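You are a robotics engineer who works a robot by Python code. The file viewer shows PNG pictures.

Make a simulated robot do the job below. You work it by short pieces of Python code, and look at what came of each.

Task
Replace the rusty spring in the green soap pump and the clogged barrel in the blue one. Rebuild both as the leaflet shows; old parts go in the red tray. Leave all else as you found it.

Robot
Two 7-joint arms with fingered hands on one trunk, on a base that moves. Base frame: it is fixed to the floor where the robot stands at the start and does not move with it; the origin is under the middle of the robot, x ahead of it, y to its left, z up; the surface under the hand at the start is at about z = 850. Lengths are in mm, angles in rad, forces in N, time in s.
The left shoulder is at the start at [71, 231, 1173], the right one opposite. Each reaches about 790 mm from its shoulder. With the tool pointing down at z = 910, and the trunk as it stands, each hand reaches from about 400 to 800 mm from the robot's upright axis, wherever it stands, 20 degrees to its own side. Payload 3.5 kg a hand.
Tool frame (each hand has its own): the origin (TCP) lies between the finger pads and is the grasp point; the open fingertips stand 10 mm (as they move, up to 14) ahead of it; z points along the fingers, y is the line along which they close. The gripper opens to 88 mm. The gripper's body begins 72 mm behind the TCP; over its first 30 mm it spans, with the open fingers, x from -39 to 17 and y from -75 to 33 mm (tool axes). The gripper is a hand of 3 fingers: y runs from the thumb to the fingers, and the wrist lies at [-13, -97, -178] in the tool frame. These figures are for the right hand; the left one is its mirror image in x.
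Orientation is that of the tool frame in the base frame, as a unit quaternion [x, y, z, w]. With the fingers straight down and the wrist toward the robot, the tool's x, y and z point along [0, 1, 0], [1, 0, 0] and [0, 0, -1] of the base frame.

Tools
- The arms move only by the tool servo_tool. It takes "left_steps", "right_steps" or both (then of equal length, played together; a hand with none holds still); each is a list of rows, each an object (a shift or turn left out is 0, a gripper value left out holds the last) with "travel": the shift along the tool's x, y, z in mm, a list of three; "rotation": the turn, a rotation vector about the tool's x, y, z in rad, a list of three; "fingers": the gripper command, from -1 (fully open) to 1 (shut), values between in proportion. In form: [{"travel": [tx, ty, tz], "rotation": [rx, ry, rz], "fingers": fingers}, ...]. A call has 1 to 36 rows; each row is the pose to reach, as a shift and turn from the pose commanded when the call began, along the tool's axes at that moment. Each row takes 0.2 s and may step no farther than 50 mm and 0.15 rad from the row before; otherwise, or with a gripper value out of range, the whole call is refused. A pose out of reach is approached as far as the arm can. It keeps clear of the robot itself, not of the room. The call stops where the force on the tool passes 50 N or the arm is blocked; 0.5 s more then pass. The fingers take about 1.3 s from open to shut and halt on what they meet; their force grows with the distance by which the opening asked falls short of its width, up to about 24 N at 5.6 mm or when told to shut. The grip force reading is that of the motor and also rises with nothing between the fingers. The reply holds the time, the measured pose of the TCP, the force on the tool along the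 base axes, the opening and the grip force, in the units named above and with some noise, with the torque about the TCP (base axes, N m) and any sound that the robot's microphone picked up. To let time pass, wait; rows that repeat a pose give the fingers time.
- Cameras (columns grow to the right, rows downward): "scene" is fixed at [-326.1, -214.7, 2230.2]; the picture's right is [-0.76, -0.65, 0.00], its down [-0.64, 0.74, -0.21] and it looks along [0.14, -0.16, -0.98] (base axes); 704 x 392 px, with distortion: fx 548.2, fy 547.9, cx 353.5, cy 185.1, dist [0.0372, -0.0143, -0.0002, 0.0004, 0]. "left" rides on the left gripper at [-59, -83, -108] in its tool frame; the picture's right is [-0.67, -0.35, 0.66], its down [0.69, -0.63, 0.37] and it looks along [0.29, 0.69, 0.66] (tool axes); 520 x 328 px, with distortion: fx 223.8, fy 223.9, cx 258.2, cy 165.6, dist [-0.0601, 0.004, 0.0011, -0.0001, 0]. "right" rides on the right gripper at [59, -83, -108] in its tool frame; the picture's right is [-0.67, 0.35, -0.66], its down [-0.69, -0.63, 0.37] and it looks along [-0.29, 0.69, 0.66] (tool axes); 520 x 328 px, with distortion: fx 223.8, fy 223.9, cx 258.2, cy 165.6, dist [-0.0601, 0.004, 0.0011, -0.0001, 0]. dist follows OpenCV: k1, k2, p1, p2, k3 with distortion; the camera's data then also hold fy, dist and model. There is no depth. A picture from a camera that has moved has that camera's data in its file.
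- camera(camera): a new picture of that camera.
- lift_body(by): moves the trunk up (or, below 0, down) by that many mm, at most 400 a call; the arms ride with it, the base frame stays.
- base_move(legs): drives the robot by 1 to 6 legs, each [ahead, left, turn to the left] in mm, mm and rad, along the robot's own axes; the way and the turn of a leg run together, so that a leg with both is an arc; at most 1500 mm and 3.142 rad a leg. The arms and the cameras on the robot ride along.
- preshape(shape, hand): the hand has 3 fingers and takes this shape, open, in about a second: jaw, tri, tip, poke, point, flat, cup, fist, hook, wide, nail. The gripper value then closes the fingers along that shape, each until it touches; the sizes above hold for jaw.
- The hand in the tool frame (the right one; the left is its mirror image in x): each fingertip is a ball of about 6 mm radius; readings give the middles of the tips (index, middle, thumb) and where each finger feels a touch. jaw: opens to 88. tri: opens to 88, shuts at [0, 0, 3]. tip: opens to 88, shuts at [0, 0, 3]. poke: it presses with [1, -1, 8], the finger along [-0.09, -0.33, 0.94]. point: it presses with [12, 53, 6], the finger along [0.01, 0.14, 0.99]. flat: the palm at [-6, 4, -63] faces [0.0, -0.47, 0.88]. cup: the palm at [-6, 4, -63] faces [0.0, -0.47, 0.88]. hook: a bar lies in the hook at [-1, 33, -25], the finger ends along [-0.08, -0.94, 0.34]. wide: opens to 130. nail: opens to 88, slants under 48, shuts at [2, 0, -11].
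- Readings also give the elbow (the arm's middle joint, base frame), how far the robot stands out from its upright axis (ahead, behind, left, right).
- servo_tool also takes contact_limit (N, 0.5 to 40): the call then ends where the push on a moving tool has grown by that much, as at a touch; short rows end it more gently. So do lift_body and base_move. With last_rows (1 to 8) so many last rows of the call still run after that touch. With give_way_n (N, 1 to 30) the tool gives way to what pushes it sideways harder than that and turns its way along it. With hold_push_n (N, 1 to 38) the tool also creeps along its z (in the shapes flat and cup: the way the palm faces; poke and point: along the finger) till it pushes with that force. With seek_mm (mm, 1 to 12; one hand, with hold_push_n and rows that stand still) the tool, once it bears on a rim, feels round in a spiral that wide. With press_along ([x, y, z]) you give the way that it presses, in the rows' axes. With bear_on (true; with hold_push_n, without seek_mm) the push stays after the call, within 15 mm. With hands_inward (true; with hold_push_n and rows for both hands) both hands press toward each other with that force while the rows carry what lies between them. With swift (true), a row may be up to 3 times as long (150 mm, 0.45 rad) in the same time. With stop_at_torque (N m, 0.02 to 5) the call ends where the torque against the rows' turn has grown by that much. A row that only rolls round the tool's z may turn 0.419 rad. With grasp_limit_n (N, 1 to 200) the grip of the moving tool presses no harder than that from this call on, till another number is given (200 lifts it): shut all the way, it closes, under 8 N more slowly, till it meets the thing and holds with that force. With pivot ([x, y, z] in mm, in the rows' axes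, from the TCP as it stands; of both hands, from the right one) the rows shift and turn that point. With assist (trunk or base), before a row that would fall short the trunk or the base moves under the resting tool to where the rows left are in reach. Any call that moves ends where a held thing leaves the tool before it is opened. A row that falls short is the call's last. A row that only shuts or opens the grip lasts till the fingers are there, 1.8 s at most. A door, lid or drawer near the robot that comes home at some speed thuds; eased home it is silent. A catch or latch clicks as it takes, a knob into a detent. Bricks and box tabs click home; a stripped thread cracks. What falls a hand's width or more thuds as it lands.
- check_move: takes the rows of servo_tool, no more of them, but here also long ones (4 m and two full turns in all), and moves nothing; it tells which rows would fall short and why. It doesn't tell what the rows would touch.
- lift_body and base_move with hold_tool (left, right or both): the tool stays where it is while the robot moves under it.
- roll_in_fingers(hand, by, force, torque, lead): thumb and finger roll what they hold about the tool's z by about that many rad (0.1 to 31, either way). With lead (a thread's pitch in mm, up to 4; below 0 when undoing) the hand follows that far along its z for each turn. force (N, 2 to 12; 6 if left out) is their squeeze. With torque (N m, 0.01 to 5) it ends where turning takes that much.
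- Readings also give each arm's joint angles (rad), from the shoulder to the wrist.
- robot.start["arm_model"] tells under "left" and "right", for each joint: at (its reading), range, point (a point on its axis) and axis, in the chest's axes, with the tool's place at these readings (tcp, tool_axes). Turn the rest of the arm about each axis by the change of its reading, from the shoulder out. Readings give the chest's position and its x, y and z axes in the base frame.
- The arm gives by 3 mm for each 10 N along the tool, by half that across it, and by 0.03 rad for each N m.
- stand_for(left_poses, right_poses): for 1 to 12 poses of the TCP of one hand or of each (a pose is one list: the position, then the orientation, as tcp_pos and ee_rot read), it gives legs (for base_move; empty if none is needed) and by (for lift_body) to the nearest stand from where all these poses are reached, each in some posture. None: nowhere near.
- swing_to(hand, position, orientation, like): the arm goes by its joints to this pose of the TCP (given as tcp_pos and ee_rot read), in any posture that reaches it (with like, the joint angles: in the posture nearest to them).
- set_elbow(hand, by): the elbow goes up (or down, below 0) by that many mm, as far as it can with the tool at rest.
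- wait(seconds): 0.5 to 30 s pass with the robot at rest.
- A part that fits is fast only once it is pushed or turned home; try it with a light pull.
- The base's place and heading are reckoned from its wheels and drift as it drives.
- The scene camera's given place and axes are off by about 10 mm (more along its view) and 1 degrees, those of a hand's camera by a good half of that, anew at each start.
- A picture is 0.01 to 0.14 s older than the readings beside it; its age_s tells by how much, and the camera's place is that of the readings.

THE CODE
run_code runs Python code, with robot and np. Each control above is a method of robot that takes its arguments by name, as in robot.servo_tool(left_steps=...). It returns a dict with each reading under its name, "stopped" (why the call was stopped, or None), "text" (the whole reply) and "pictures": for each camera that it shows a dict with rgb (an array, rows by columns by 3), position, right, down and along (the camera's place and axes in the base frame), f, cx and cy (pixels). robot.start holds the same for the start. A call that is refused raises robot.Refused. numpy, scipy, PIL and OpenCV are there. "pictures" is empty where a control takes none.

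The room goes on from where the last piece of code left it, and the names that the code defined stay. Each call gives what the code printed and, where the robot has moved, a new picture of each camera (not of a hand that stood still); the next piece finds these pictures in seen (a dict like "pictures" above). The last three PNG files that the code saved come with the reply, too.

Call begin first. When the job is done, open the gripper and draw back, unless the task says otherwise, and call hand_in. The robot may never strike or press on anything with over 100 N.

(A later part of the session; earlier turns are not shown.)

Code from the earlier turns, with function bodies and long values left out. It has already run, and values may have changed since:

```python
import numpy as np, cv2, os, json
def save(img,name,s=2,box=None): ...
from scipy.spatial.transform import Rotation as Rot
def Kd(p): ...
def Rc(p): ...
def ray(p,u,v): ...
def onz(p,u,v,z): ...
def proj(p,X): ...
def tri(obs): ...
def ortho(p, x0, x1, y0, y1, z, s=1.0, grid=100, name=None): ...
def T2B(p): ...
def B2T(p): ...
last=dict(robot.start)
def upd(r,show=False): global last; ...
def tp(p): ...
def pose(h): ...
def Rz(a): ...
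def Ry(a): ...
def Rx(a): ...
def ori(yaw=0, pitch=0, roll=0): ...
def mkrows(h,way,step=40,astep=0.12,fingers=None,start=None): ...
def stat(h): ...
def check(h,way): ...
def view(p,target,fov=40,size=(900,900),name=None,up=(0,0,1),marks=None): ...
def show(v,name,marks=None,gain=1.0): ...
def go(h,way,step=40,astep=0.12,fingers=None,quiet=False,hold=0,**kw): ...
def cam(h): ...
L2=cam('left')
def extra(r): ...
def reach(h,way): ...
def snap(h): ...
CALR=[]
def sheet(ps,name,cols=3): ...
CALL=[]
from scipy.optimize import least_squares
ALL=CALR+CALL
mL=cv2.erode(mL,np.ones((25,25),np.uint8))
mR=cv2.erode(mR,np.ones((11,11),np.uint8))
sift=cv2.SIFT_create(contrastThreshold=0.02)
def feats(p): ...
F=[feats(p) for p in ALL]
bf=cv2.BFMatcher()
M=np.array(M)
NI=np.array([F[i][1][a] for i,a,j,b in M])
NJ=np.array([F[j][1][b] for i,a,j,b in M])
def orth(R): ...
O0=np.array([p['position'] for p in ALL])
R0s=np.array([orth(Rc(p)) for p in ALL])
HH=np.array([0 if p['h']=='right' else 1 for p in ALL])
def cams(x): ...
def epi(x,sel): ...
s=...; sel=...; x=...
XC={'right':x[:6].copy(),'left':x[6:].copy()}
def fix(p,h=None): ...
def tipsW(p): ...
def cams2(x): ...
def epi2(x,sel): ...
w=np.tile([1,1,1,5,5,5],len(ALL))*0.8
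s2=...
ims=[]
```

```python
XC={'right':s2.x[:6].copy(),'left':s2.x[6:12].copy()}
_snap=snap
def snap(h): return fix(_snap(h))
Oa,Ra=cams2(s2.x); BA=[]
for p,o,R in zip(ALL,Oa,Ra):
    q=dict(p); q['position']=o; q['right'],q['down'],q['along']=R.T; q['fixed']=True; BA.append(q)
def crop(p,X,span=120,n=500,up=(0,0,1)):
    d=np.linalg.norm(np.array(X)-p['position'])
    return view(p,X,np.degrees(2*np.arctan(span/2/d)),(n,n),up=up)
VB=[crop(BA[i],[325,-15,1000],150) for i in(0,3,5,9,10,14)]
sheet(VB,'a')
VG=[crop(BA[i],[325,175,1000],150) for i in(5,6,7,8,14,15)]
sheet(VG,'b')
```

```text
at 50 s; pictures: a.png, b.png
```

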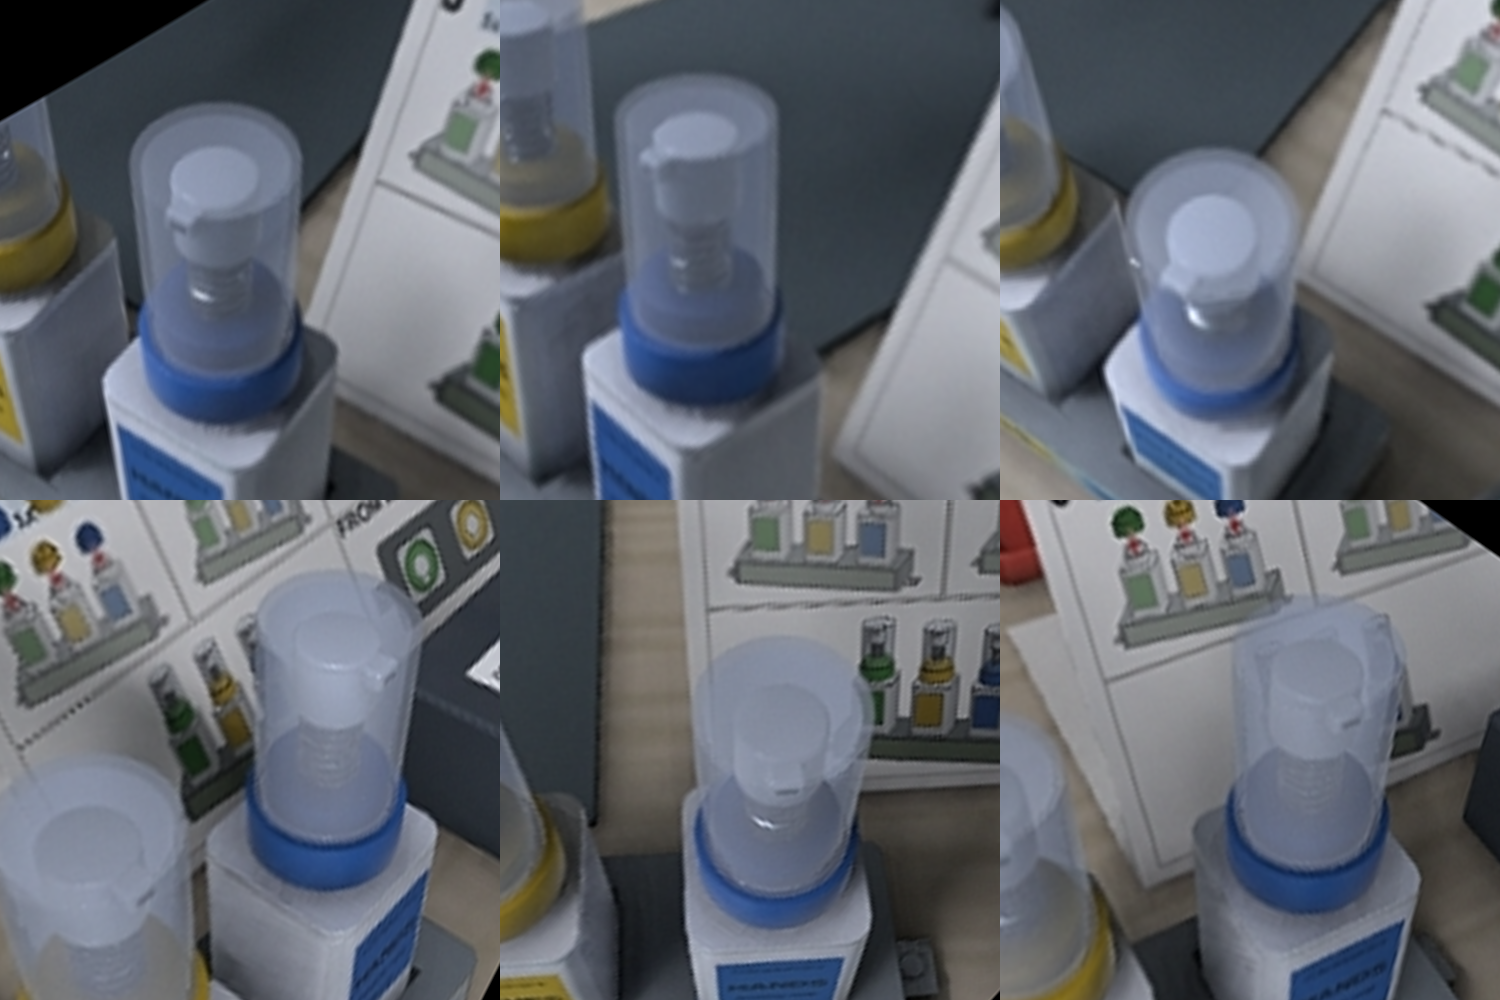

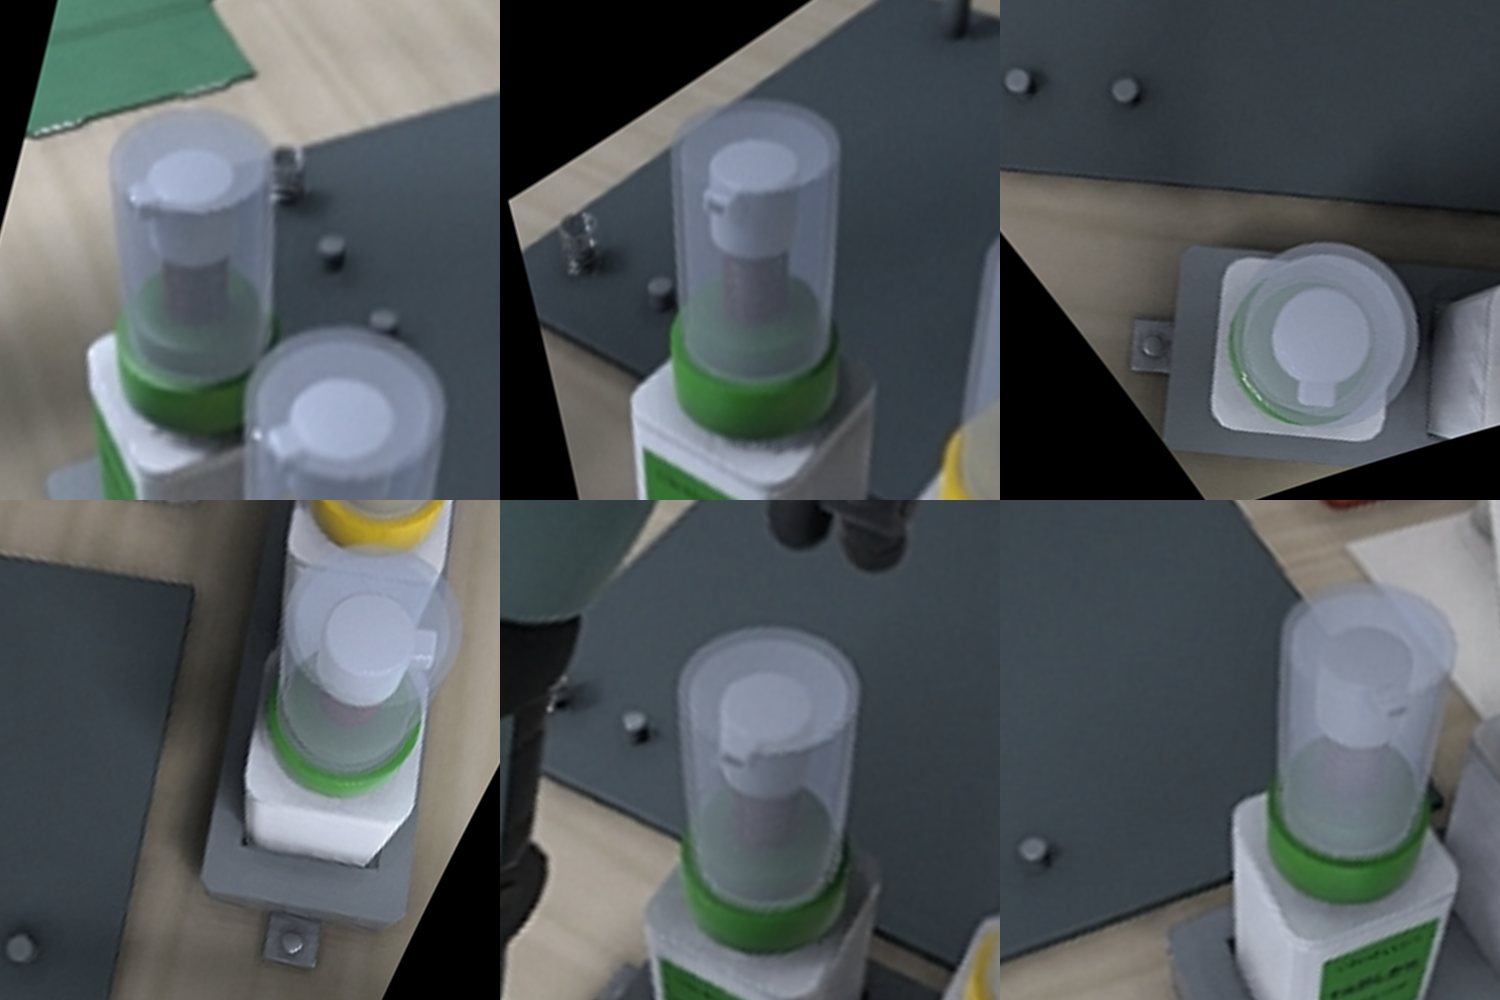

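```python
def tric(V,pts,n=500,cols=3):
    return tri([(V[int(v//n)*cols+int(u//n)],u%n,v%n) for u,v in pts])
hb=tric(VB,[(213,180),(696,136),(1210,234),(338,640),(782,722),(1315,672)]);print(hb)
hg=tric(VG,[(190,178),(753,163),(1319,335),(368,636),(765,707),(1367,657)]);print(hg)
cb=tric(VB,[(216,168),(697,122),(1213,225),(338,629),(783,712),(1319,660)]);print(cb)
cg=tric(VG,[(191,168),(755,152),(1328,333),(371,628),(769,693),(1368,646)]);print(cg)
def rings(v,RS,gain=1.0):
    im=np.clip(v['rgb']*gain,0,255).astype(np.uint8); a=np.linspace(0,2*np.pi,48,endpoint=False)
    for (c,z,r) in RS:
        X=np.c_[c[0]+r*np.cos(a),c[1]+r*np.sin(a),np.full(len(a),z)]
        for u,w in proj(v,X):
            if 0<=u<im.shape[1] and 0<=w<im.shape[0]: cv2.circle(im,(int(round(u)),int(round(w))),1,(255,0,255),-1)
    return im
c=hb[0]; zt=c[2]
mod=lambda c:[(c,zt+4,23),(c,zt,12.5),(c,zt-24,12.5),(c,zt-68,25),(c,zt-88,25)]
sheet([rings(v,mod(hb[0])) for v in VB],'a')
sheet([rings(v,mod(hg[0])) for v in VG],'b')
```

```text
(array([ 300.63,  -20.81, 1052.64]), [0.7, 0.6, 0.8, 0.3, 0.5, 0.5])
(array([ 299.12,  155.28, 1052.77]), [0.7, 0.6, 0.8, 0.8, 0.7, 1.2])
(array([ 301.04,  -21.18, 1056.48]), [0.5, 0.7, 0.9, 0.4, 0.3, 0.8])
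(array([ 299.37,  154.59, 1056.56]), [0.6, 0.2, 0.4, 1.1, 0.2, 0.5])
at 50 s; pictures: a.png, b.png
```

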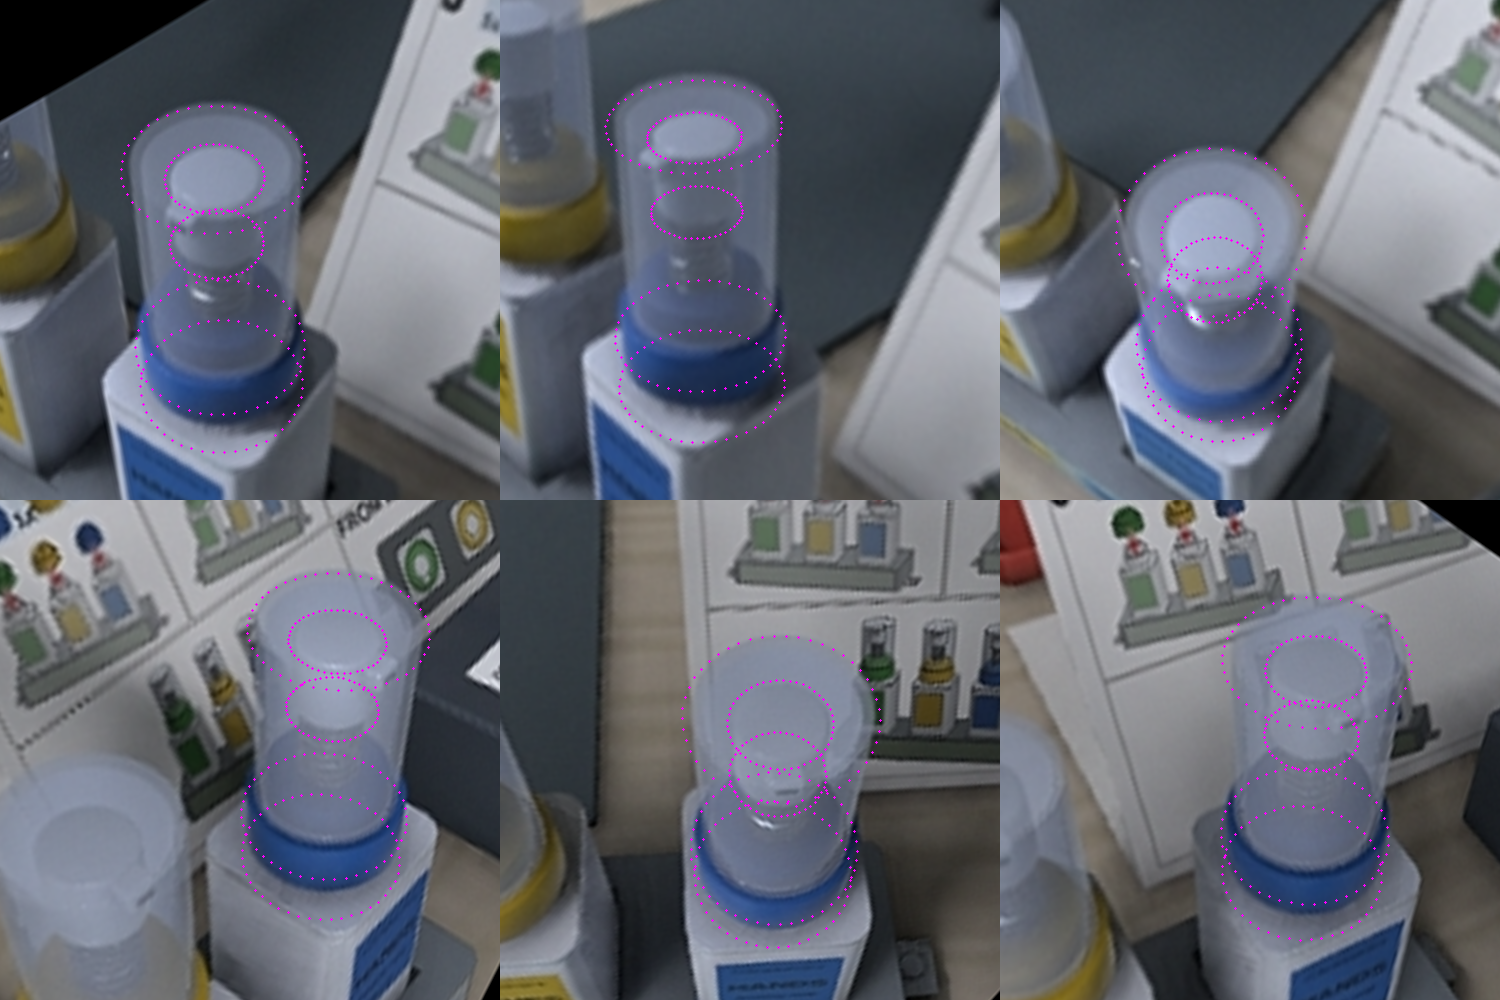

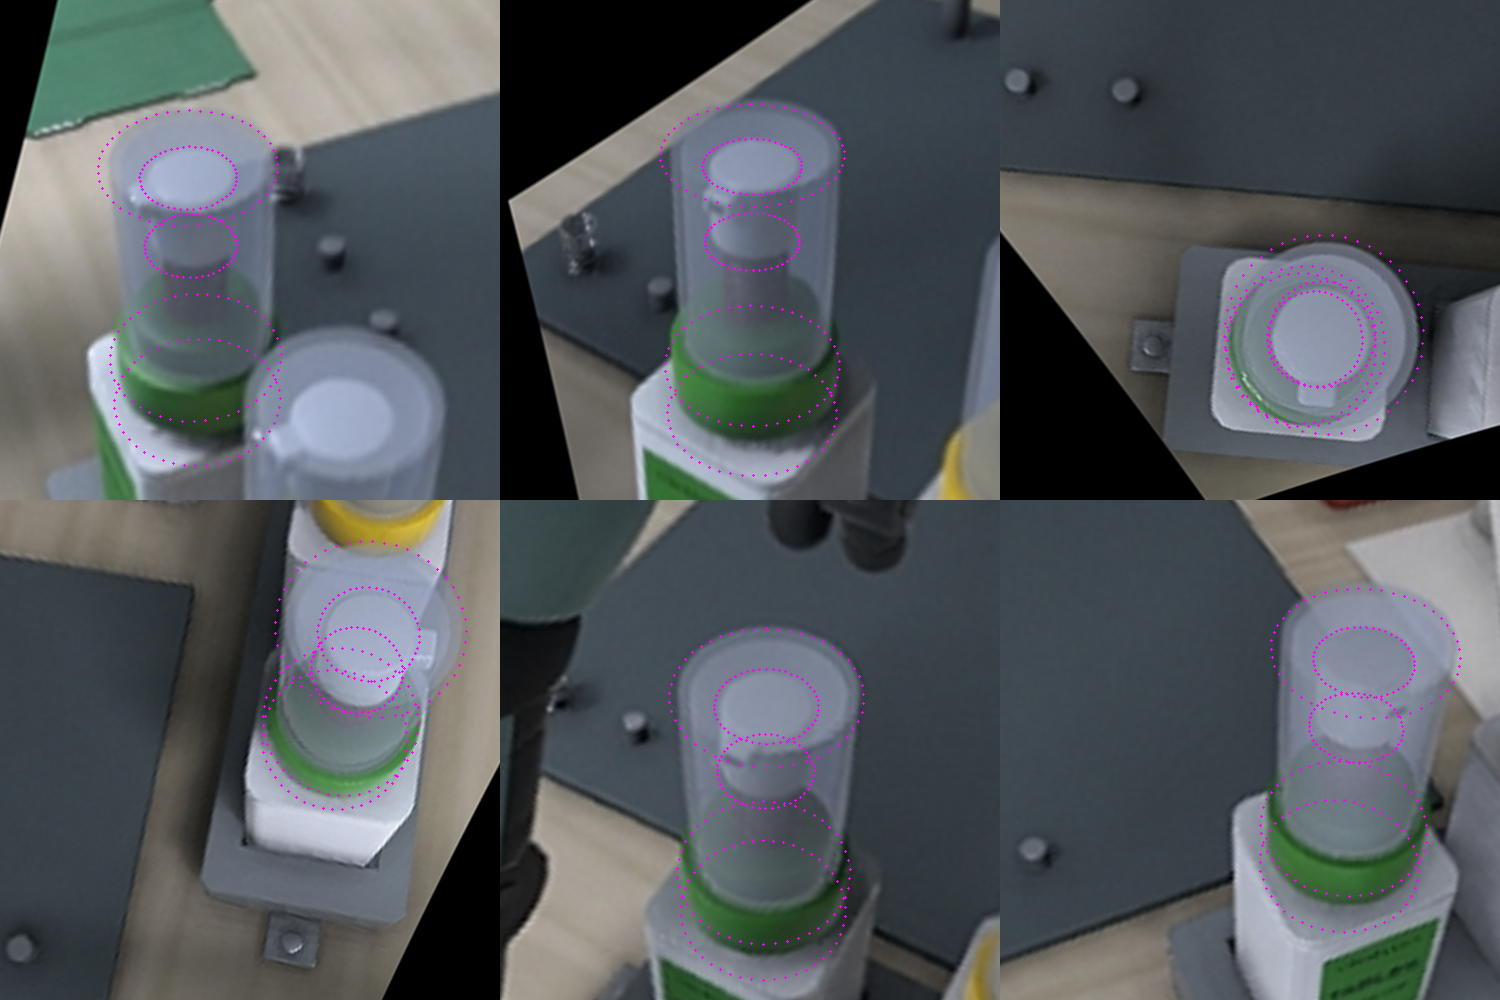

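```python
GX=np.array([299.4,154.8]); BX=np.array([300.9,-21.0])
MV=[]
for p,R in [([400,380,1130],ori(-20)),([470,400,980],ori(-20)),([480,400,960],ori(-70)),([560,330,1050],ori(-20,10)),([600,300,1050],ori(-50,10))]:
    if reach('left',[(p,R)]):
        go('left',(p,R),quiet=True); MV.append(snap('left'))
sheet(MV,'a')
```

```text
left p [469.66 402.95 984.2 ] z [ 0.  0. -1.] y [ 0.94 -0.34 -0.  ] F [ 0.15  0.48 -0.6 ] T [-0.01  0.02  0.01] w 87.8 gf 0.0
   err 5.1 mm 0.4 deg
left hand would fall short: row 2 (row 2: the arm is stretched; short by 3.0 mm and 0.052 rad; the last pose is in reach with the trunk moved by -50.0 mm; with assist the robot looks for a place from which the rows are in reach)
left fingertips at the last pose, as now bent (base frame): [[583.0, 165.0, 955.0], [597.0, 164.0, 954.0], [588.0, 264.0, 956.0]]
left hand would fall short: row 1, 2 (row 1: the arm is stretched; short by 6.0 mm and 0.052 rad; no clear posture reaches the last pose from here; it does with the base 100.0 mm ahead and 0.0 to the left; with assist the robot looks for a place from which the rows are in reach)
left fingertips at the last pose, as now bent (base frame): [[679.0, 34.0, 1054.0], [693.0, 38.0, 1053.0], [650.0, 127.0, 1038.0]]
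at 57 s; pictures: scene, left, a.png
```

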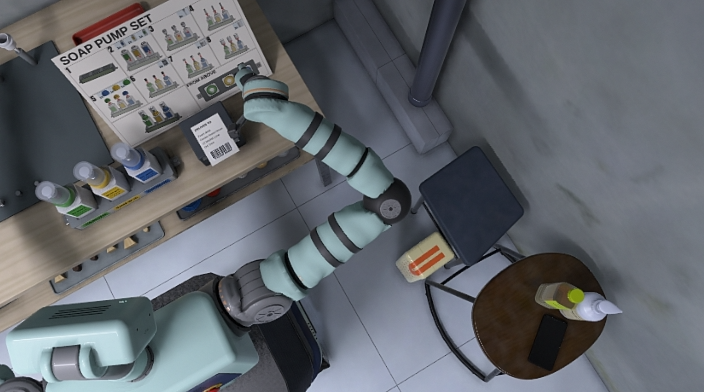

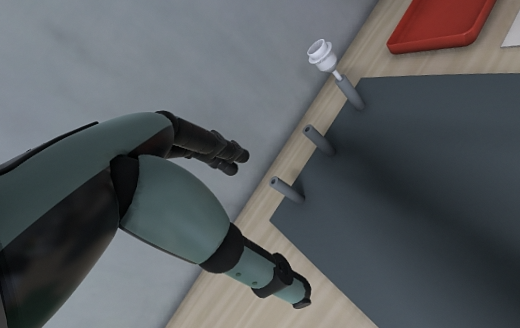

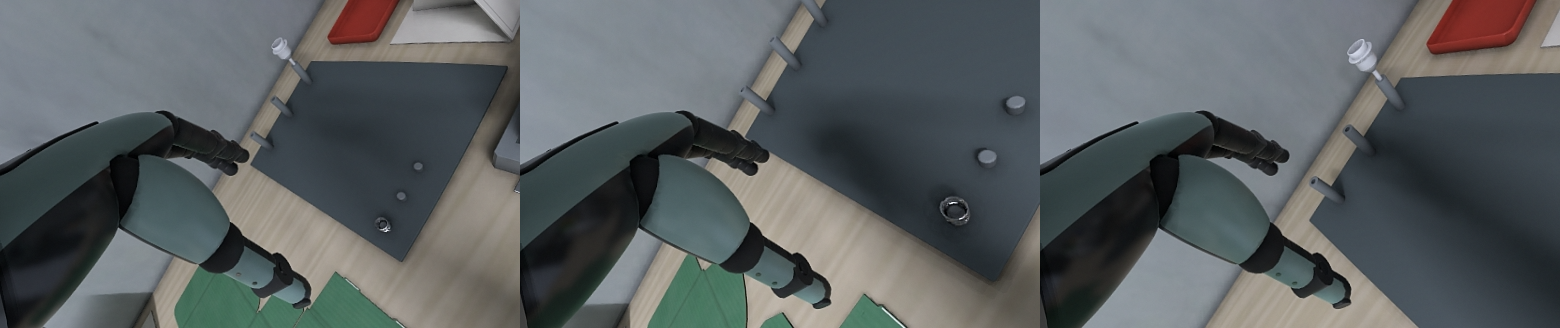

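```python
L2f=fix(L2,'left')
VS=[crop(p,[415,300,860],160) for p in(MV[0],MV[1],L2f,BA[5],BA[6],BA[8])]
sheet(VS,'a')
VT=[crop(p,[725,200,910],300) for p in(MV[0],MV[2],L2f,BA[5],BA[6],BA[11])]
sheet(VT,'b')
VN=[crop(p,[725,120,925],170) for p in(MV[0],MV[2],L2f,BA[5],BA[6],BA[11])]
sheet(VN,'c')
```

```text
at 57 s; pictures: a.png, b.png, c.png
```

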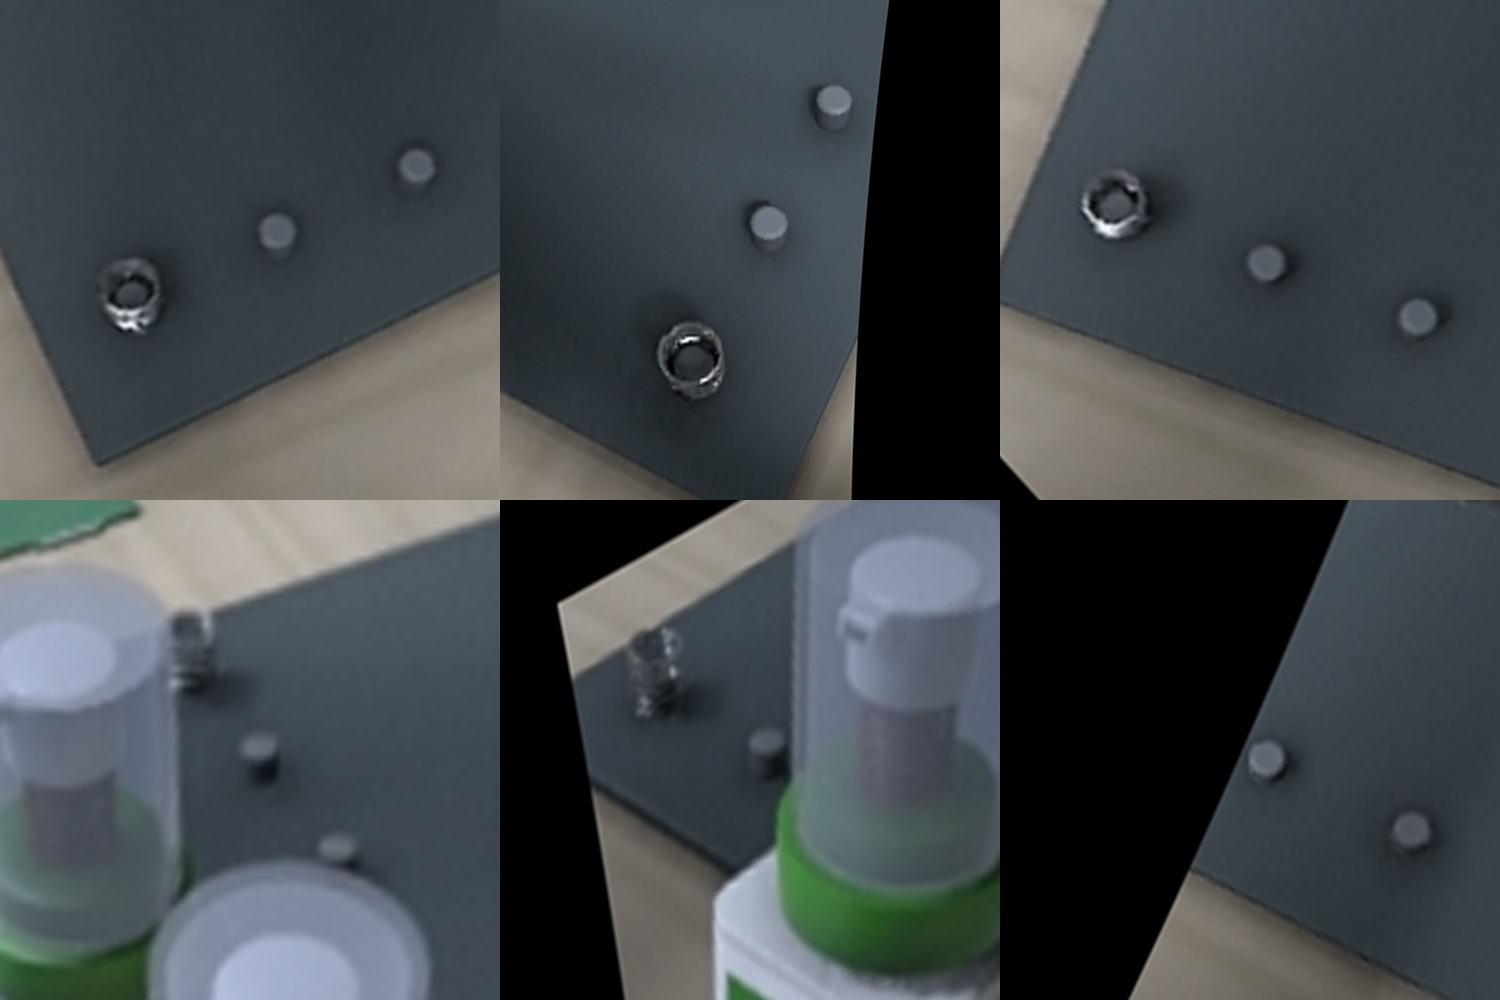

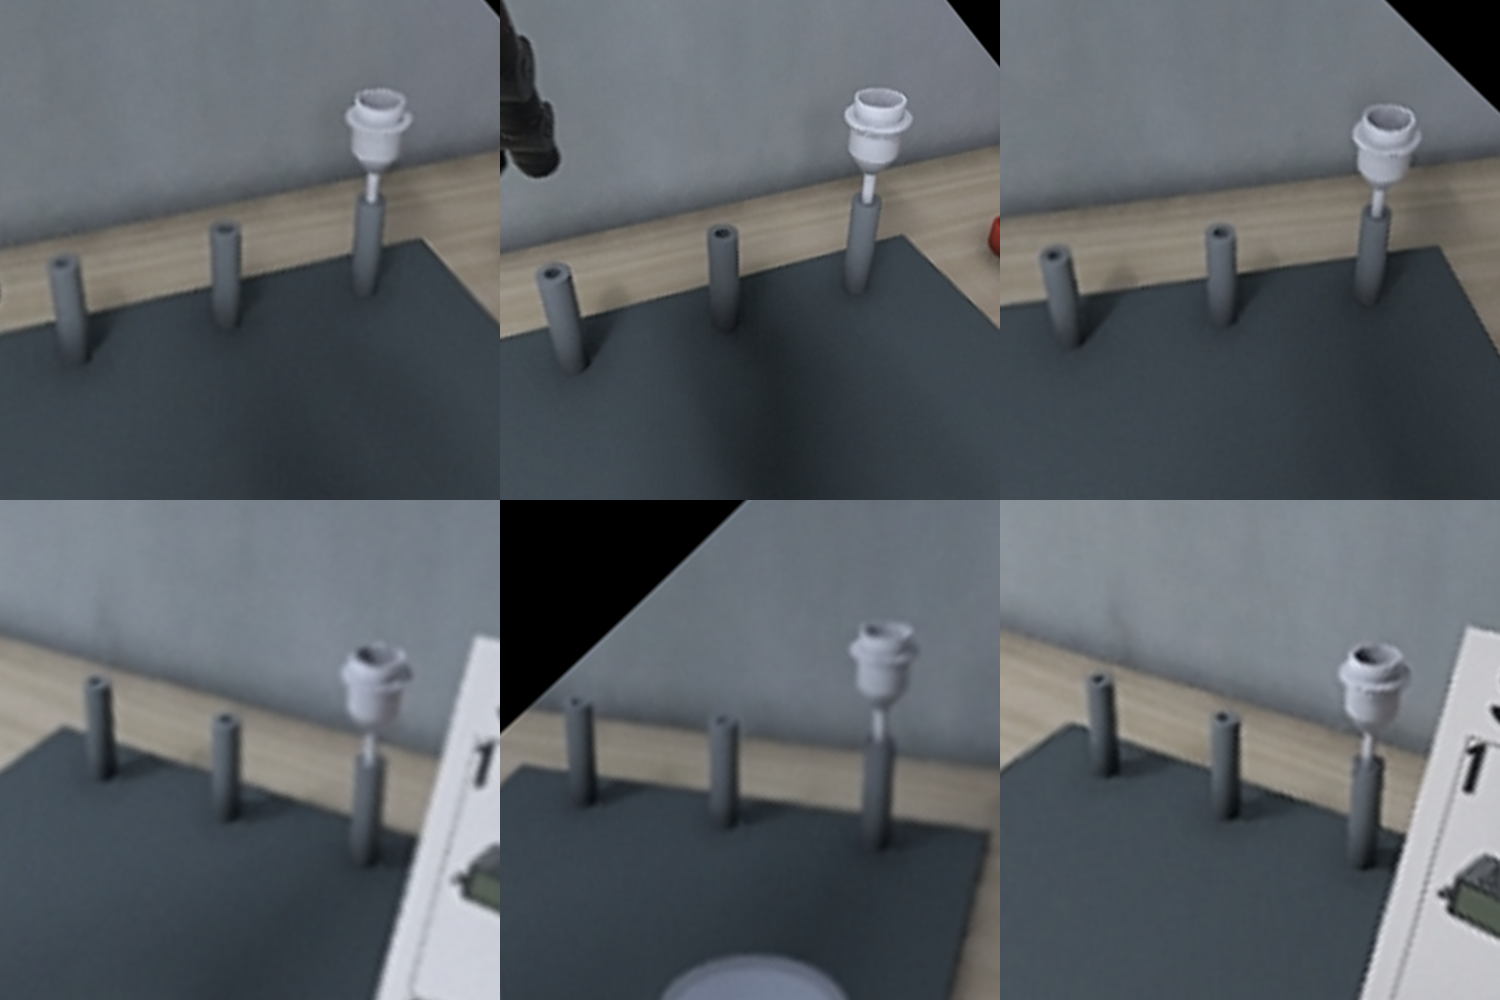

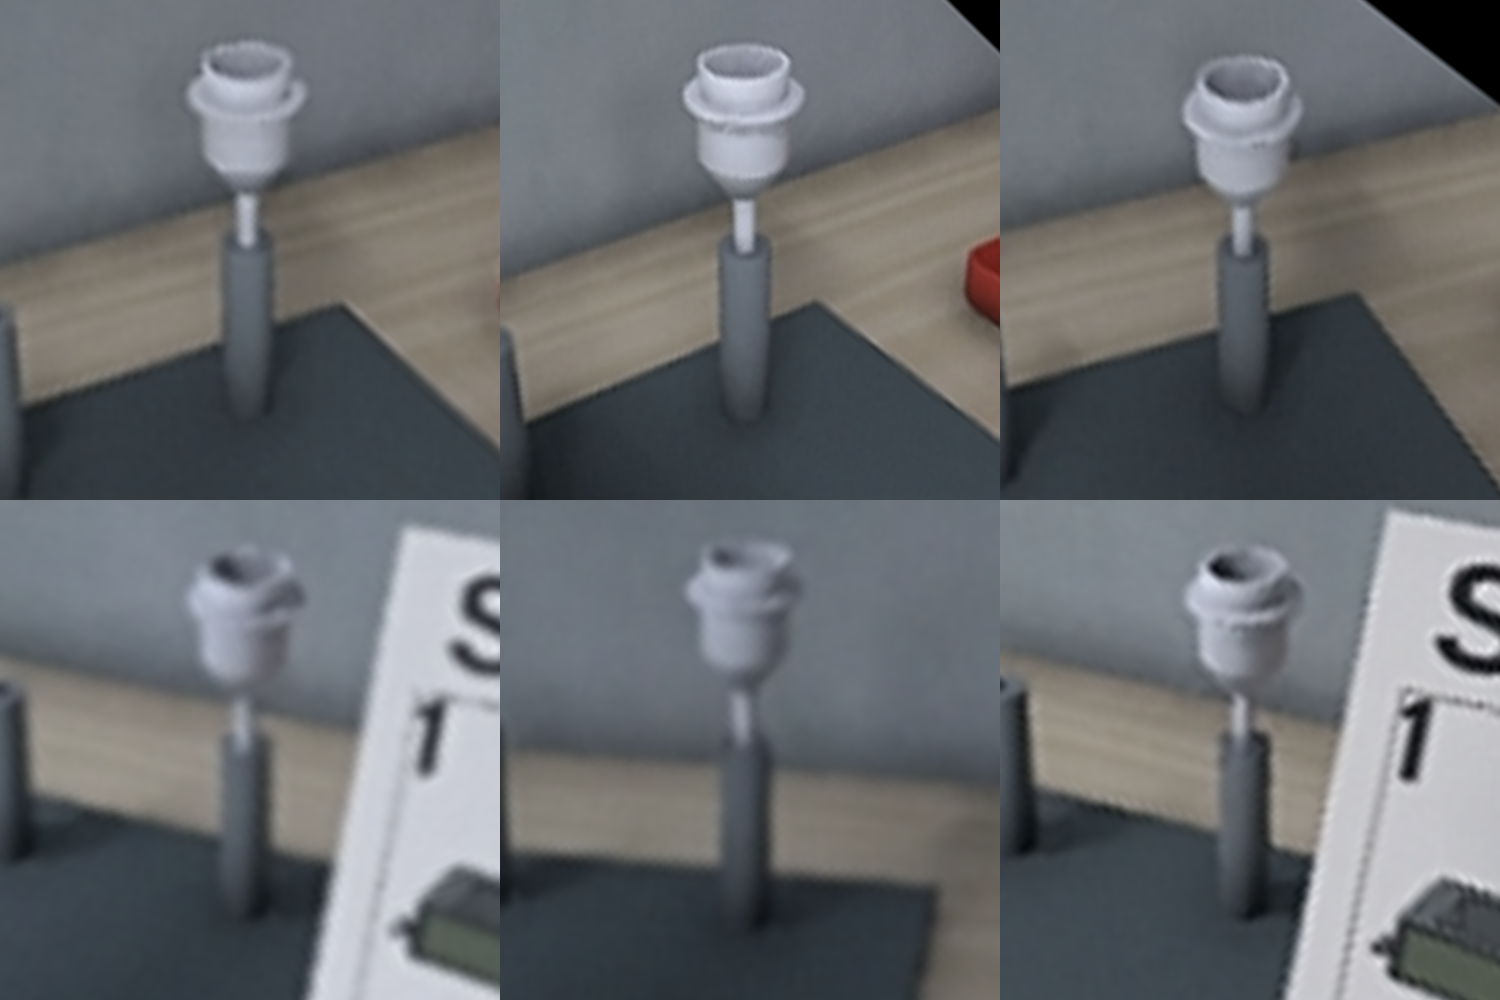

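```python
print('stud mid',tric(VS,[(277,230),(768,222),(1266,262),(259,746),(767,741),(1266,760)]))
print('stud right',tric(VS,[(416,165),(833,100),(1417,316),(338,847),(1411,830)]))
print('spring top',tric(VS,[(129,287),(690,352),(1115,200),(190,622),(654,641)]))
print('spring stud',tric(VS,[(132,294),(691,362),(1115,204)]))
print('mat corner',tric(VT,[(422,239),(904,235),(1437,246),(990,829)]))
print('tube L',tric(VT,[(64,262),(553,272),(1055,254),(97,682),(578,703),(1099,679)]))
print('tube M',tric(VT,[(225,229),(722,233),(1220,232),(226,720),(723,719),(1224,717)]))
print('tube R',tric(VN,[(246,243),(744,246),(1242,249),(244,742),(744,738),(1243,740)]))
print('barrel top',tric(VN,[(246,61),(744,63),(1242,79),(246,569),(745,556),(1243,566)]))
print('flange',tric(VN,[(246,96),(744,97),(1242,111),(245,598),(744,592),(1243,599)]))
VY=[crop(p,[680,-80,870],350) for p in(MV[0],MV[2],L2f,BA[7],BA[8],BA[15])]
sheet(VY,'a')
```

```text
stud mid (array([412.98, 292.06, 869.41]), [1.8, 0.4, 1.9, 1.0, 0.9, 1.2])
stud right (array([413.54, 242.6 , 869.18]), [1.9, 0.5, 1.7, 1.0, 0.6])
spring top (array([412.68, 341.19, 883.63]), [0.6, 1.0, 2.1, 1.5, 0.9])
spring stud (array([411.11, 342.19, 879.67]), [1.7, 1.3, 0.8])
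mat corner (array([762.51,  58.38, 858.52]), [1.8, 0.9, 2.1, 1.1])
tube L (array([723.84, 311.48, 927.56]), [2.2, 0.8, 1.4, 0.9, 0.9, 0.9])
tube M (array([724.28, 216.9 , 927.93]), [1.7, 0.7, 1.1, 1.6, 0.5, 0.8])
tube R (array([724.62, 122.42, 928.21]), [0.7, 0.5, 1.5, 0.5, 1.2, 0.3])
barrel top (array([725.16, 121.9 , 994.32]), [1.8, 0.6, 0.8, 0.9, 0.4, 0.6])
flange (array([725.  , 122.09, 982.62]), [1.4, 0.3, 0.8, 0.4, 0.4, 0.5])
at 57 s; pictures: a.png
```

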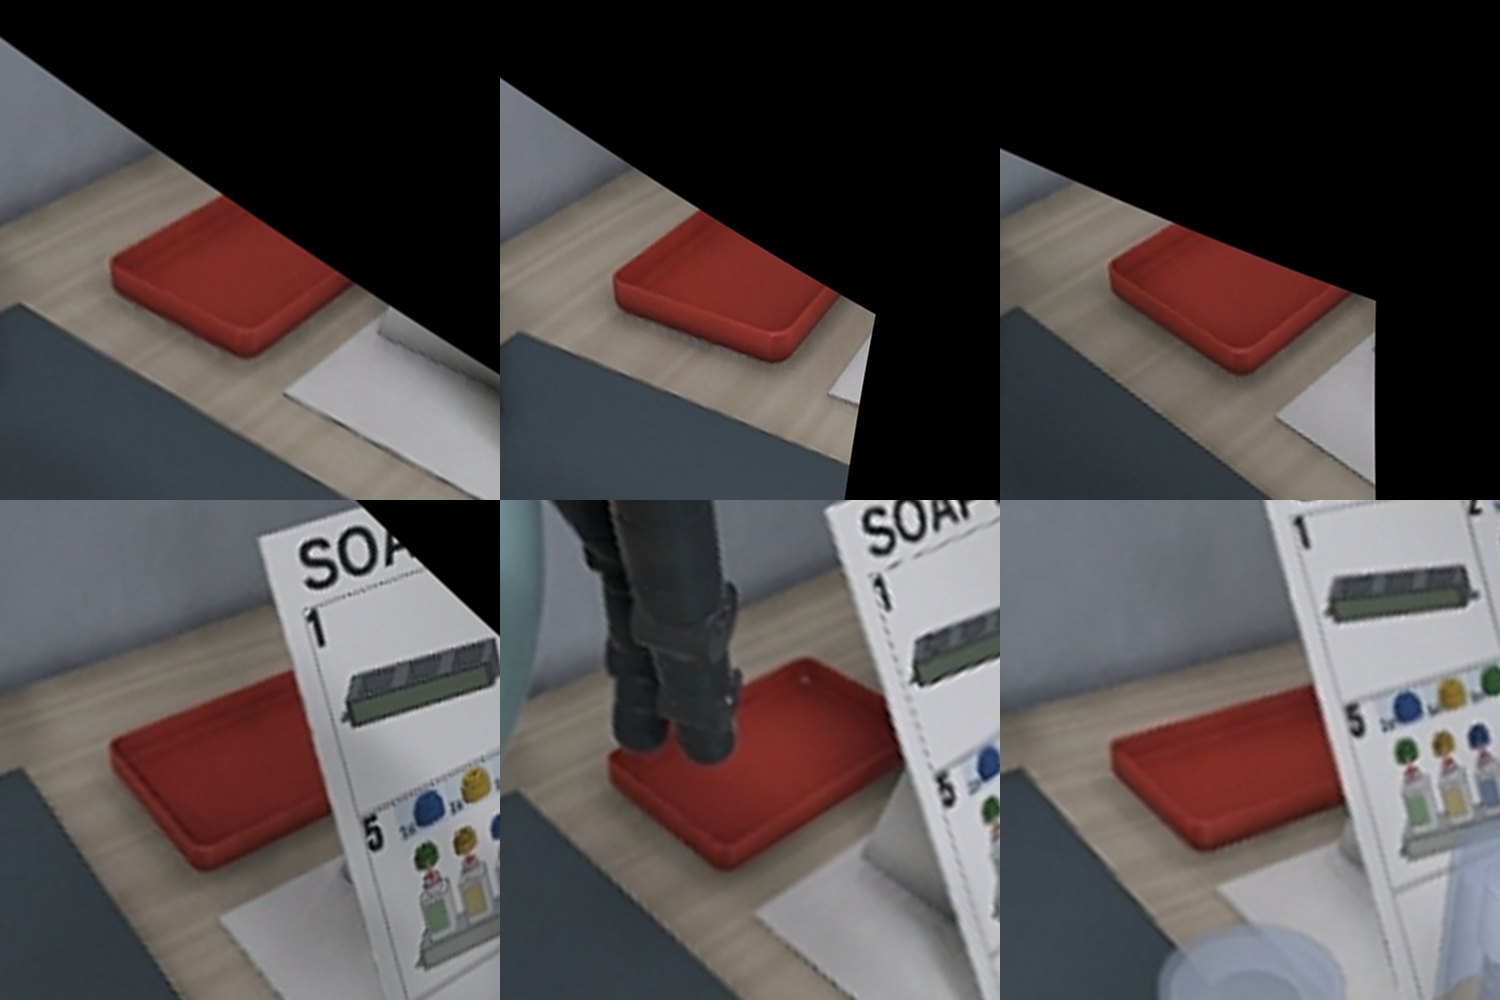

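```python
print('tray far-left',tric(VY,[(113,260),(615,272),(1110,262),(111,746),(1112,742)]))
print('tray near-left',tric(VY,[(246,334),(783,336),(1240,355),(202,852),(724,850),(1202,826)]))
print('tray far-right',onz(VY[4],306,160,876))
print('leaf TL',tric(VY,[(259,537),(826,510)]))
print('leaf foot',tric(VY,[(285,394),(828,395),(1277,415),(221,917),(755,914),(1217,890)]))
ps=[robot.camera(camera='left') for i in range(6)]
print(ps[0].keys())
for r in ps:
    p=r['pictures']['left']; print(p['position'],p['along']*100,p['age_s'],r.get('left_tcp_pos'),r.get('time'))
```

```text
tray far-left (array([731.54,   1.67, 877.7 ]), [1.7, 2.1, 1.1, 2.8, 1.7])
tray near-left (array([613.43,  -1.86, 871.39]), [2.7, 1.3, 1.8, 0.8, 1.3, 2.0])
tray far-right [ 732.75 -185.96  876.  ]
leaf TL (array([ 538.03,    6.5 , 1112.8 ]), [0.5, 0.5])
leaf foot (array([578.35,   5.5 , 848.81]), [1.6, 0.8, 0.8, 0.7, 0.3, 1.1])
dict_keys(['stopped', 'text', 'taken', 'pictures'])
[ 523.9  140.8 1143.7] [ 79.56 -28.99 -53.2 ] 0.09 None None
[ 523.9  140.8 1143.7] [ 79.56 -28.99 -53.2 ] 0.09 None None
[ 523.9  140.8 1143.7] [ 79.56 -28.99 -53.2 ] 0.09 None None
[ 523.9  140.8 1143.7] [ 79.56 -28.99 -53.2 ] 0.09 None None
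[ 523.9  140.8 1143.7] [ 79.56 -28.99 -53.2 ] 0.09 None None
[ 523.9  140.8 1143.7] [ 79.56 -28.99 -53.2 ] 0.09 None None
at 57 s; pictures: none, as the robot has not moved
```

```python
for i in range(6):
    r=upd(robot.wait(seconds=0.5)); p=robot.camera(camera='left')['pictures']['left']
    print(r['left_tcp_pos'],r['left_ee_rot'],p['position'],p['along']*100,r['chest position'])
print(type(r['left_tcp_pos']))
```

```text
[639.2, 121.8, 1050.4] [0.902, 0.424, 0.036, 0.078] [ 523.9  140.9 1143.7] [ 79.57 -28.99 -53.19] [-128.0, 128.2, 1146.2]
[639.2, 121.8, 1050.4] [0.902, 0.424, 0.036, 0.079] [ 523.9  141.  1143.8] [ 79.57 -29.   -53.19] [-128.0, 128.3, 1146.2]
[639.2, 121.8, 1050.4] [0.902, 0.424, 0.036, 0.079] [ 523.9  141.  1143.8] [ 79.57 -29.   -53.19] [-128.0, 128.3, 1146.2]
[639.2, 121.8, 1050.4] [0.902, 0.424, 0.036, 0.079] [ 523.9  141.  1143.8] [ 79.57 -29.   -53.19] [-128.0, 128.3, 1146.2]
[639.2, 121.8, 1050.4] [0.902, 0.424, 0.036, 0.079] [ 523.9  141.  1143.8] [ 79.57 -29.   -53.19] [-128.0, 128.3, 1146.2]
[639.2, 121.8, 1050.4] [0.902, 0.424, 0.036, 0.079] [ 523.9  141.  1143.8] [ 79.57 -29.   -53.19] [-128.0, 128.3, 1146.2]
<class 'list'>
at 60 s; pictures: scene
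```

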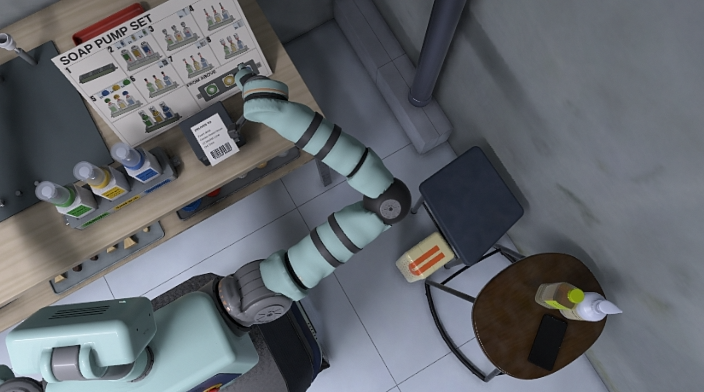

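```python
def grip(h,f,n=1,**kw):
    r=upd(robot.servo_tool(**{h+'_steps':[{'fingers':float(f)}]*n},**kw)); extra(r)
    print(h,'grip',round(f,2),'w',last[h+'_grip_width'],'gf',last[h+'_gripper_force'],'tips',last[h+'_fingertips'],'F',B2T(last[h+'_ft_force']))
    return r
go('left',([450,300,1120],ori(-45)))
for sh in('tri','tip','jaw'):
    upd(robot.preshape(shape=sh,hand='left')); print(sh)
    for f in(-1,-0.4,0,0.3,0.6,0.8,1): grip('left',f,2)
grip('left',-1)
```

```text
left p [ 453.95  298.   1117.5 ] z [ 0.01  0.   -1.  ] y [ 0.71 -0.71  0.  ] F [ 0.89 -0.42  0.  ] T [ 0.02 -0.02  0.02] w 87.8 gf 0.1
   err 5.1 mm 0.4 deg
tri
left grip -1 w 86.4 gf 0.0 tips [[-6.9, 48.9, 2.3], [7.2, 50.1, 3.1], [-0.5, -49.4, 1.9]] F [-0.71  0.49  0.3 ]
left grip -0.4 w 63.2 gf 0.0 tips [[-6.7, 36.0, 3.8], [7.3, 37.2, 3.5], [-0.1, -37.2, 3.7]] F [-0.29  0.22 -0.2 ]
left grip 0 w 43.6 gf 0.0 tips [[-7.0, 27.6, 3.3], [7.1, 27.5, 2.4], [-0.1, -27.9, 1.9]] F [-0.77 -0.81 -0.2 ]
left grip 0.3 w 29.5 gf 0.1 tips [[-7.3, 21.3, 2.3], [7.1, 20.3, 3.1], [-0.5, -20.9, 1.0]] F [-0.41 -0.04  0.1 ]
left grip 0.6 w 17.6 gf 0.0 tips [[-6.9, 13.9, 2.6], [6.6, 14.8, 2.7], [0.4, -15.4, 3.3]] F [ 0.19  0.07 -0.3 ]
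left grip 0.8 w 8.3 gf 0.0 tips [[-6.2, 6.9, 2.4], [8.4, 4.4, 0.5], [-1.2, 0.6, -1.9]] F [-0.2  -0.92 -0.3 ]
left grip 1 w 0.0 gf 23.8 tips [[-9.4, 0.7, 1.7], [7.2, 0.7, 2.0], [-0.6, 1.9, -0.3]] F [ 0.42 -0.28 -0.5 ]
tip
left grip -1 w 85.8 gf 0.0 tips [[-0.7, 48.6, 2.1], [8.0, -2.9, -40.0], [-0.2, -50.3, 0.8]] F [ 0.19 -0.25  0.  ]
left grip -0.4 w 62.6 gf 0.0 tips [[0.0, 36.8, 2.5], [8.0, -2.9, -40.0], [0.1, -37.3, 3.3]] F [ 0.52  0.93 -0.4 ]
left grip 0 w 43.2 gf 0.1 tips [[-0.1, 28.0, 2.7], [8.5, -3.0, -38.6], [0.3, -28.2, 1.8]] F [-0.75  0.9  -0.2 ]
left grip 0.3 w 28.3 gf 0.1 tips [[-0.2, 21.5, 2.2], [6.6, -3.3, -38.5], [0.5, -21.6, 1.5]] F [ 0.35 -0.09  0.7 ]
left grip 0.6 w 16.3 gf 0.1 tips [[-1.4, 14.4, 3.1], [6.5, -3.0, -40.6], [-0.1, -14.9, 3.3]] F [-0.48  0.15 -0.9 ]
left grip 0.8 w 7.4 gf 0.0 tips [[0.5, 9.6, 3.3], [6.5, -3.0, -40.6], [-0.2, -10.2, 2.0]] F [-0.3   0.85 -0.2 ]
left grip 1 w 0.2 gf 23.8 tips [[-4.0, -13.5, -4.0], [7.3, -2.7, -43.3], [5.1, 6.6, -3.5]] F [-0.44  0.05  0.2 ]
jaw
left grip -1 w 86.3 gf 0.1 tips [[-5.3, 48.7, 2.7], [8.2, 50.5, 3.3], [0.4, -51.5, 0.9]] F [ 0.54 -0.02 -0.3 ]
left grip -0.4 w 60.5 gf 0.0 tips [[-4.7, 37.3, 2.3], [9.0, 37.5, 2.9], [0.0, -37.3, 2.1]] F [-0.38 -0.13  0.1 ]
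left grip 0 w 43.2 gf 0.0 tips [[-4.8, 28.0, 4.4], [9.4, 27.9, 3.0], [0.7, -28.1, 2.1]] F [-1.3   0.38  0.3 ]
left grip 0.3 w 28.2 gf 0.1 tips [[-5.1, 17.9, 2.9], [8.6, 20.0, 2.7], [0.2, -18.5, 2.4]] F [ 0.6   0.11 -0.6 ]
left grip 0.6 w 18.2 gf 0.0 tips [[-4.5, 13.4, 3.0], [9.1, 14.5, 2.6], [-0.3, -13.2, 2.1]] F [-0.26  0.44 -0.8 ]
left grip 0.8 w 7.4 gf 0.0 tips [[-6.0, 11.4, 3.3], [9.3, 10.6, 4.1], [0.7, -10.6, 3.4]] F [-0.23 -1.14 -0.7 ]
left grip 1 w 0.0 gf 24.0 tips [[-4.9, -0.4, 2.8], [7.2, 3.3, 2.3], [0.8, 2.5, 0.8]] F [ 1.47  0.63 -0.9 ]
left grip -1 w 86.6 gf 0.0 tips [[-5.2, 47.0, 2.6], [9.0, 50.1, 2.2], [-0.3, -51.0, -0.3]] F [-0.36  0.4  -0.2 ]
at 90 s; pictures: scene, left
```

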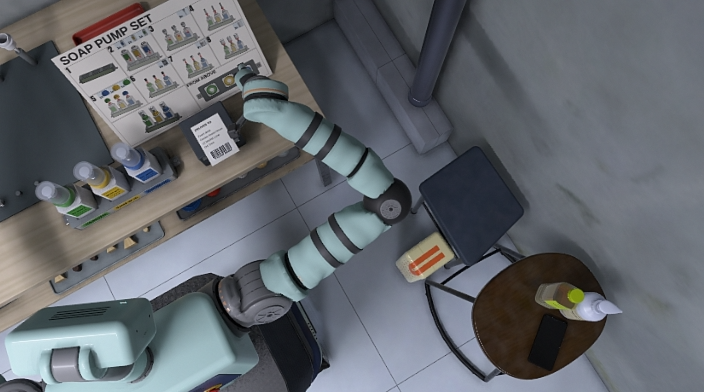

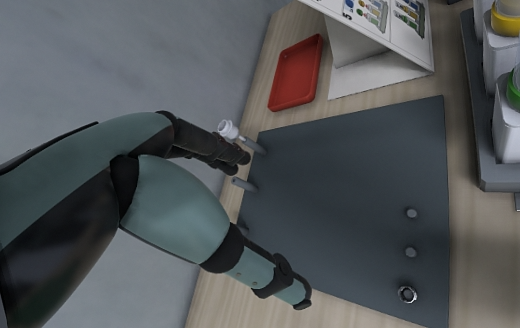

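```python
def fw(w): return float(np.clip(1-w/44,-1,1))
def fine(h,p,R,tol=0.5,n=3,quiet=False):
    for i in range(n):
        q,Q=pose(h); e=np.linalg.norm(q-p); ea=np.degrees(np.linalg.norm(Rot.from_matrix(Q.T@R).as_rotvec()))
        if e<tol and ea<0.3: break
        rows=mkrows(h,[(p,R)],20,0.1); rows+=[rows[-1]]
        r=upd(robot.servo_tool(**{h+'_steps':rows})); extra(r)
    if not quiet: stat(h)
upd(robot.preshape(shape='tri',hand='left')); upd(robot.preshape(shape='tri',hand='right'))
for p,R in [([230,-30,1100],ori(10,15)),([230,0,1090],ori(10,20)),([200,30,1100],ori(10,10)),([220,0,1050],ori(20,25))]:
    print(p,reach('right',[([230,-200,1130],ori(0)),(p,R)]))
for y in(0,-30,-45,-90):
    print(y,reach('left',[([*GX,1120],ori(y)),([*GX,1030],ori(y))]))
```

```text
[230, -30, 1100] True
right hand would fall short: row 3 (row 3: joint 2 at its end (1 is at the shoulder); short by 18.0 mm and 0.035 rad; another posture of the arm reaches the last pose; with assist the robot looks for a place from which the rows are in reach)
right fingertips at the last pose, as now bent (base frame): [[265.0, -77.0, 1106.0], [264.0, -91.0, 1105.0], [171.0, -68.0, 1073.0]]
[230, 0, 1090] False
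[200, 30, 1100] True
right hand would fall short: row 3 (row 3: joint 1, 4 at its end (1 is at the shoulder); short by 24.0 mm and 0.07 rad; the last pose is in reach with the trunk moved by -100.0 mm; with assist the robot looks for a place from which the rows are in reach)
right fingertips at the last pose, as now bent (base frame): [[253.0, -65.0, 1070.0], [255.0, -79.0, 1069.0], [162.0, -73.0, 1029.0]]
[220, 0, 1050] False
0 True
-30 True
-45 True
-90 True
at 92 s; pictures: scene
```

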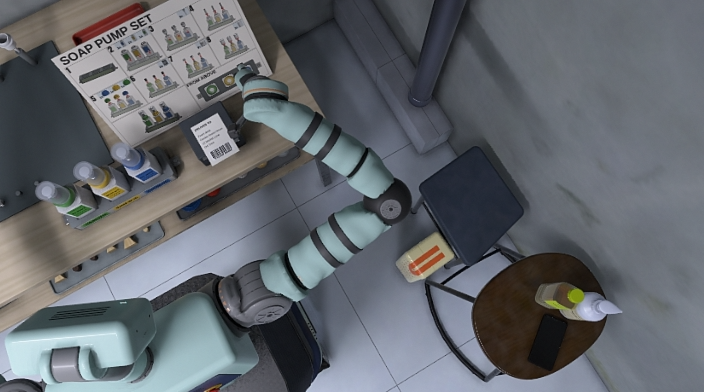

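```python
w=[([230,-200,1130],ori(0)),([195,-20,1095],ori(20,10))]
if reach('right',w): go('right',w)
RG=ori(-60)
go('left',([*GX,1120],RG),fingers=fw(70))
fine('left',np.array([*GX,1080]),RG)
a=snap('left'); b=snap('right')
mod=lambda c:[(c,1058,21),(c,1052.7,11),(c,1032,11),(c,996,24),(c,980,24)]
sheet([rings(crop(p,[*GX,1030],170,700),mod(GX)) for p in(a,b)],'a',2)
```

```text
right p [ 198.46  -18.09 1096.2 ] z [ 0.16  0.06 -0.99] y [0.93 0.34 0.17] F [-0.03 -0.22 -0.4 ] T [-0.03 -0.02  0.01] w 86.3 gf 0.1
   err 4.1 mm 0.2 deg
left p [ 297.53  153.26 1123.5 ] z [-0.01 -0.   -1.  ] y [ 0.5  -0.86 -0.  ] F [ 0.19 -0.25 -0.8 ] T [ 0.01 -0.02 -0.02] w 73.8 gf 18.4
   err 4.3 mm 0.5 deg
left p [ 299.13  153.83 1080.6 ] z [ 0.  0. -1.] y [ 0.49 -0.87 -0.  ] F [-0.17 -1.02 -0.9 ] T [-0.    0.01  0.02] w 70.2 gf 0.0
at 100 s; pictures: scene, right, left, a.png
```

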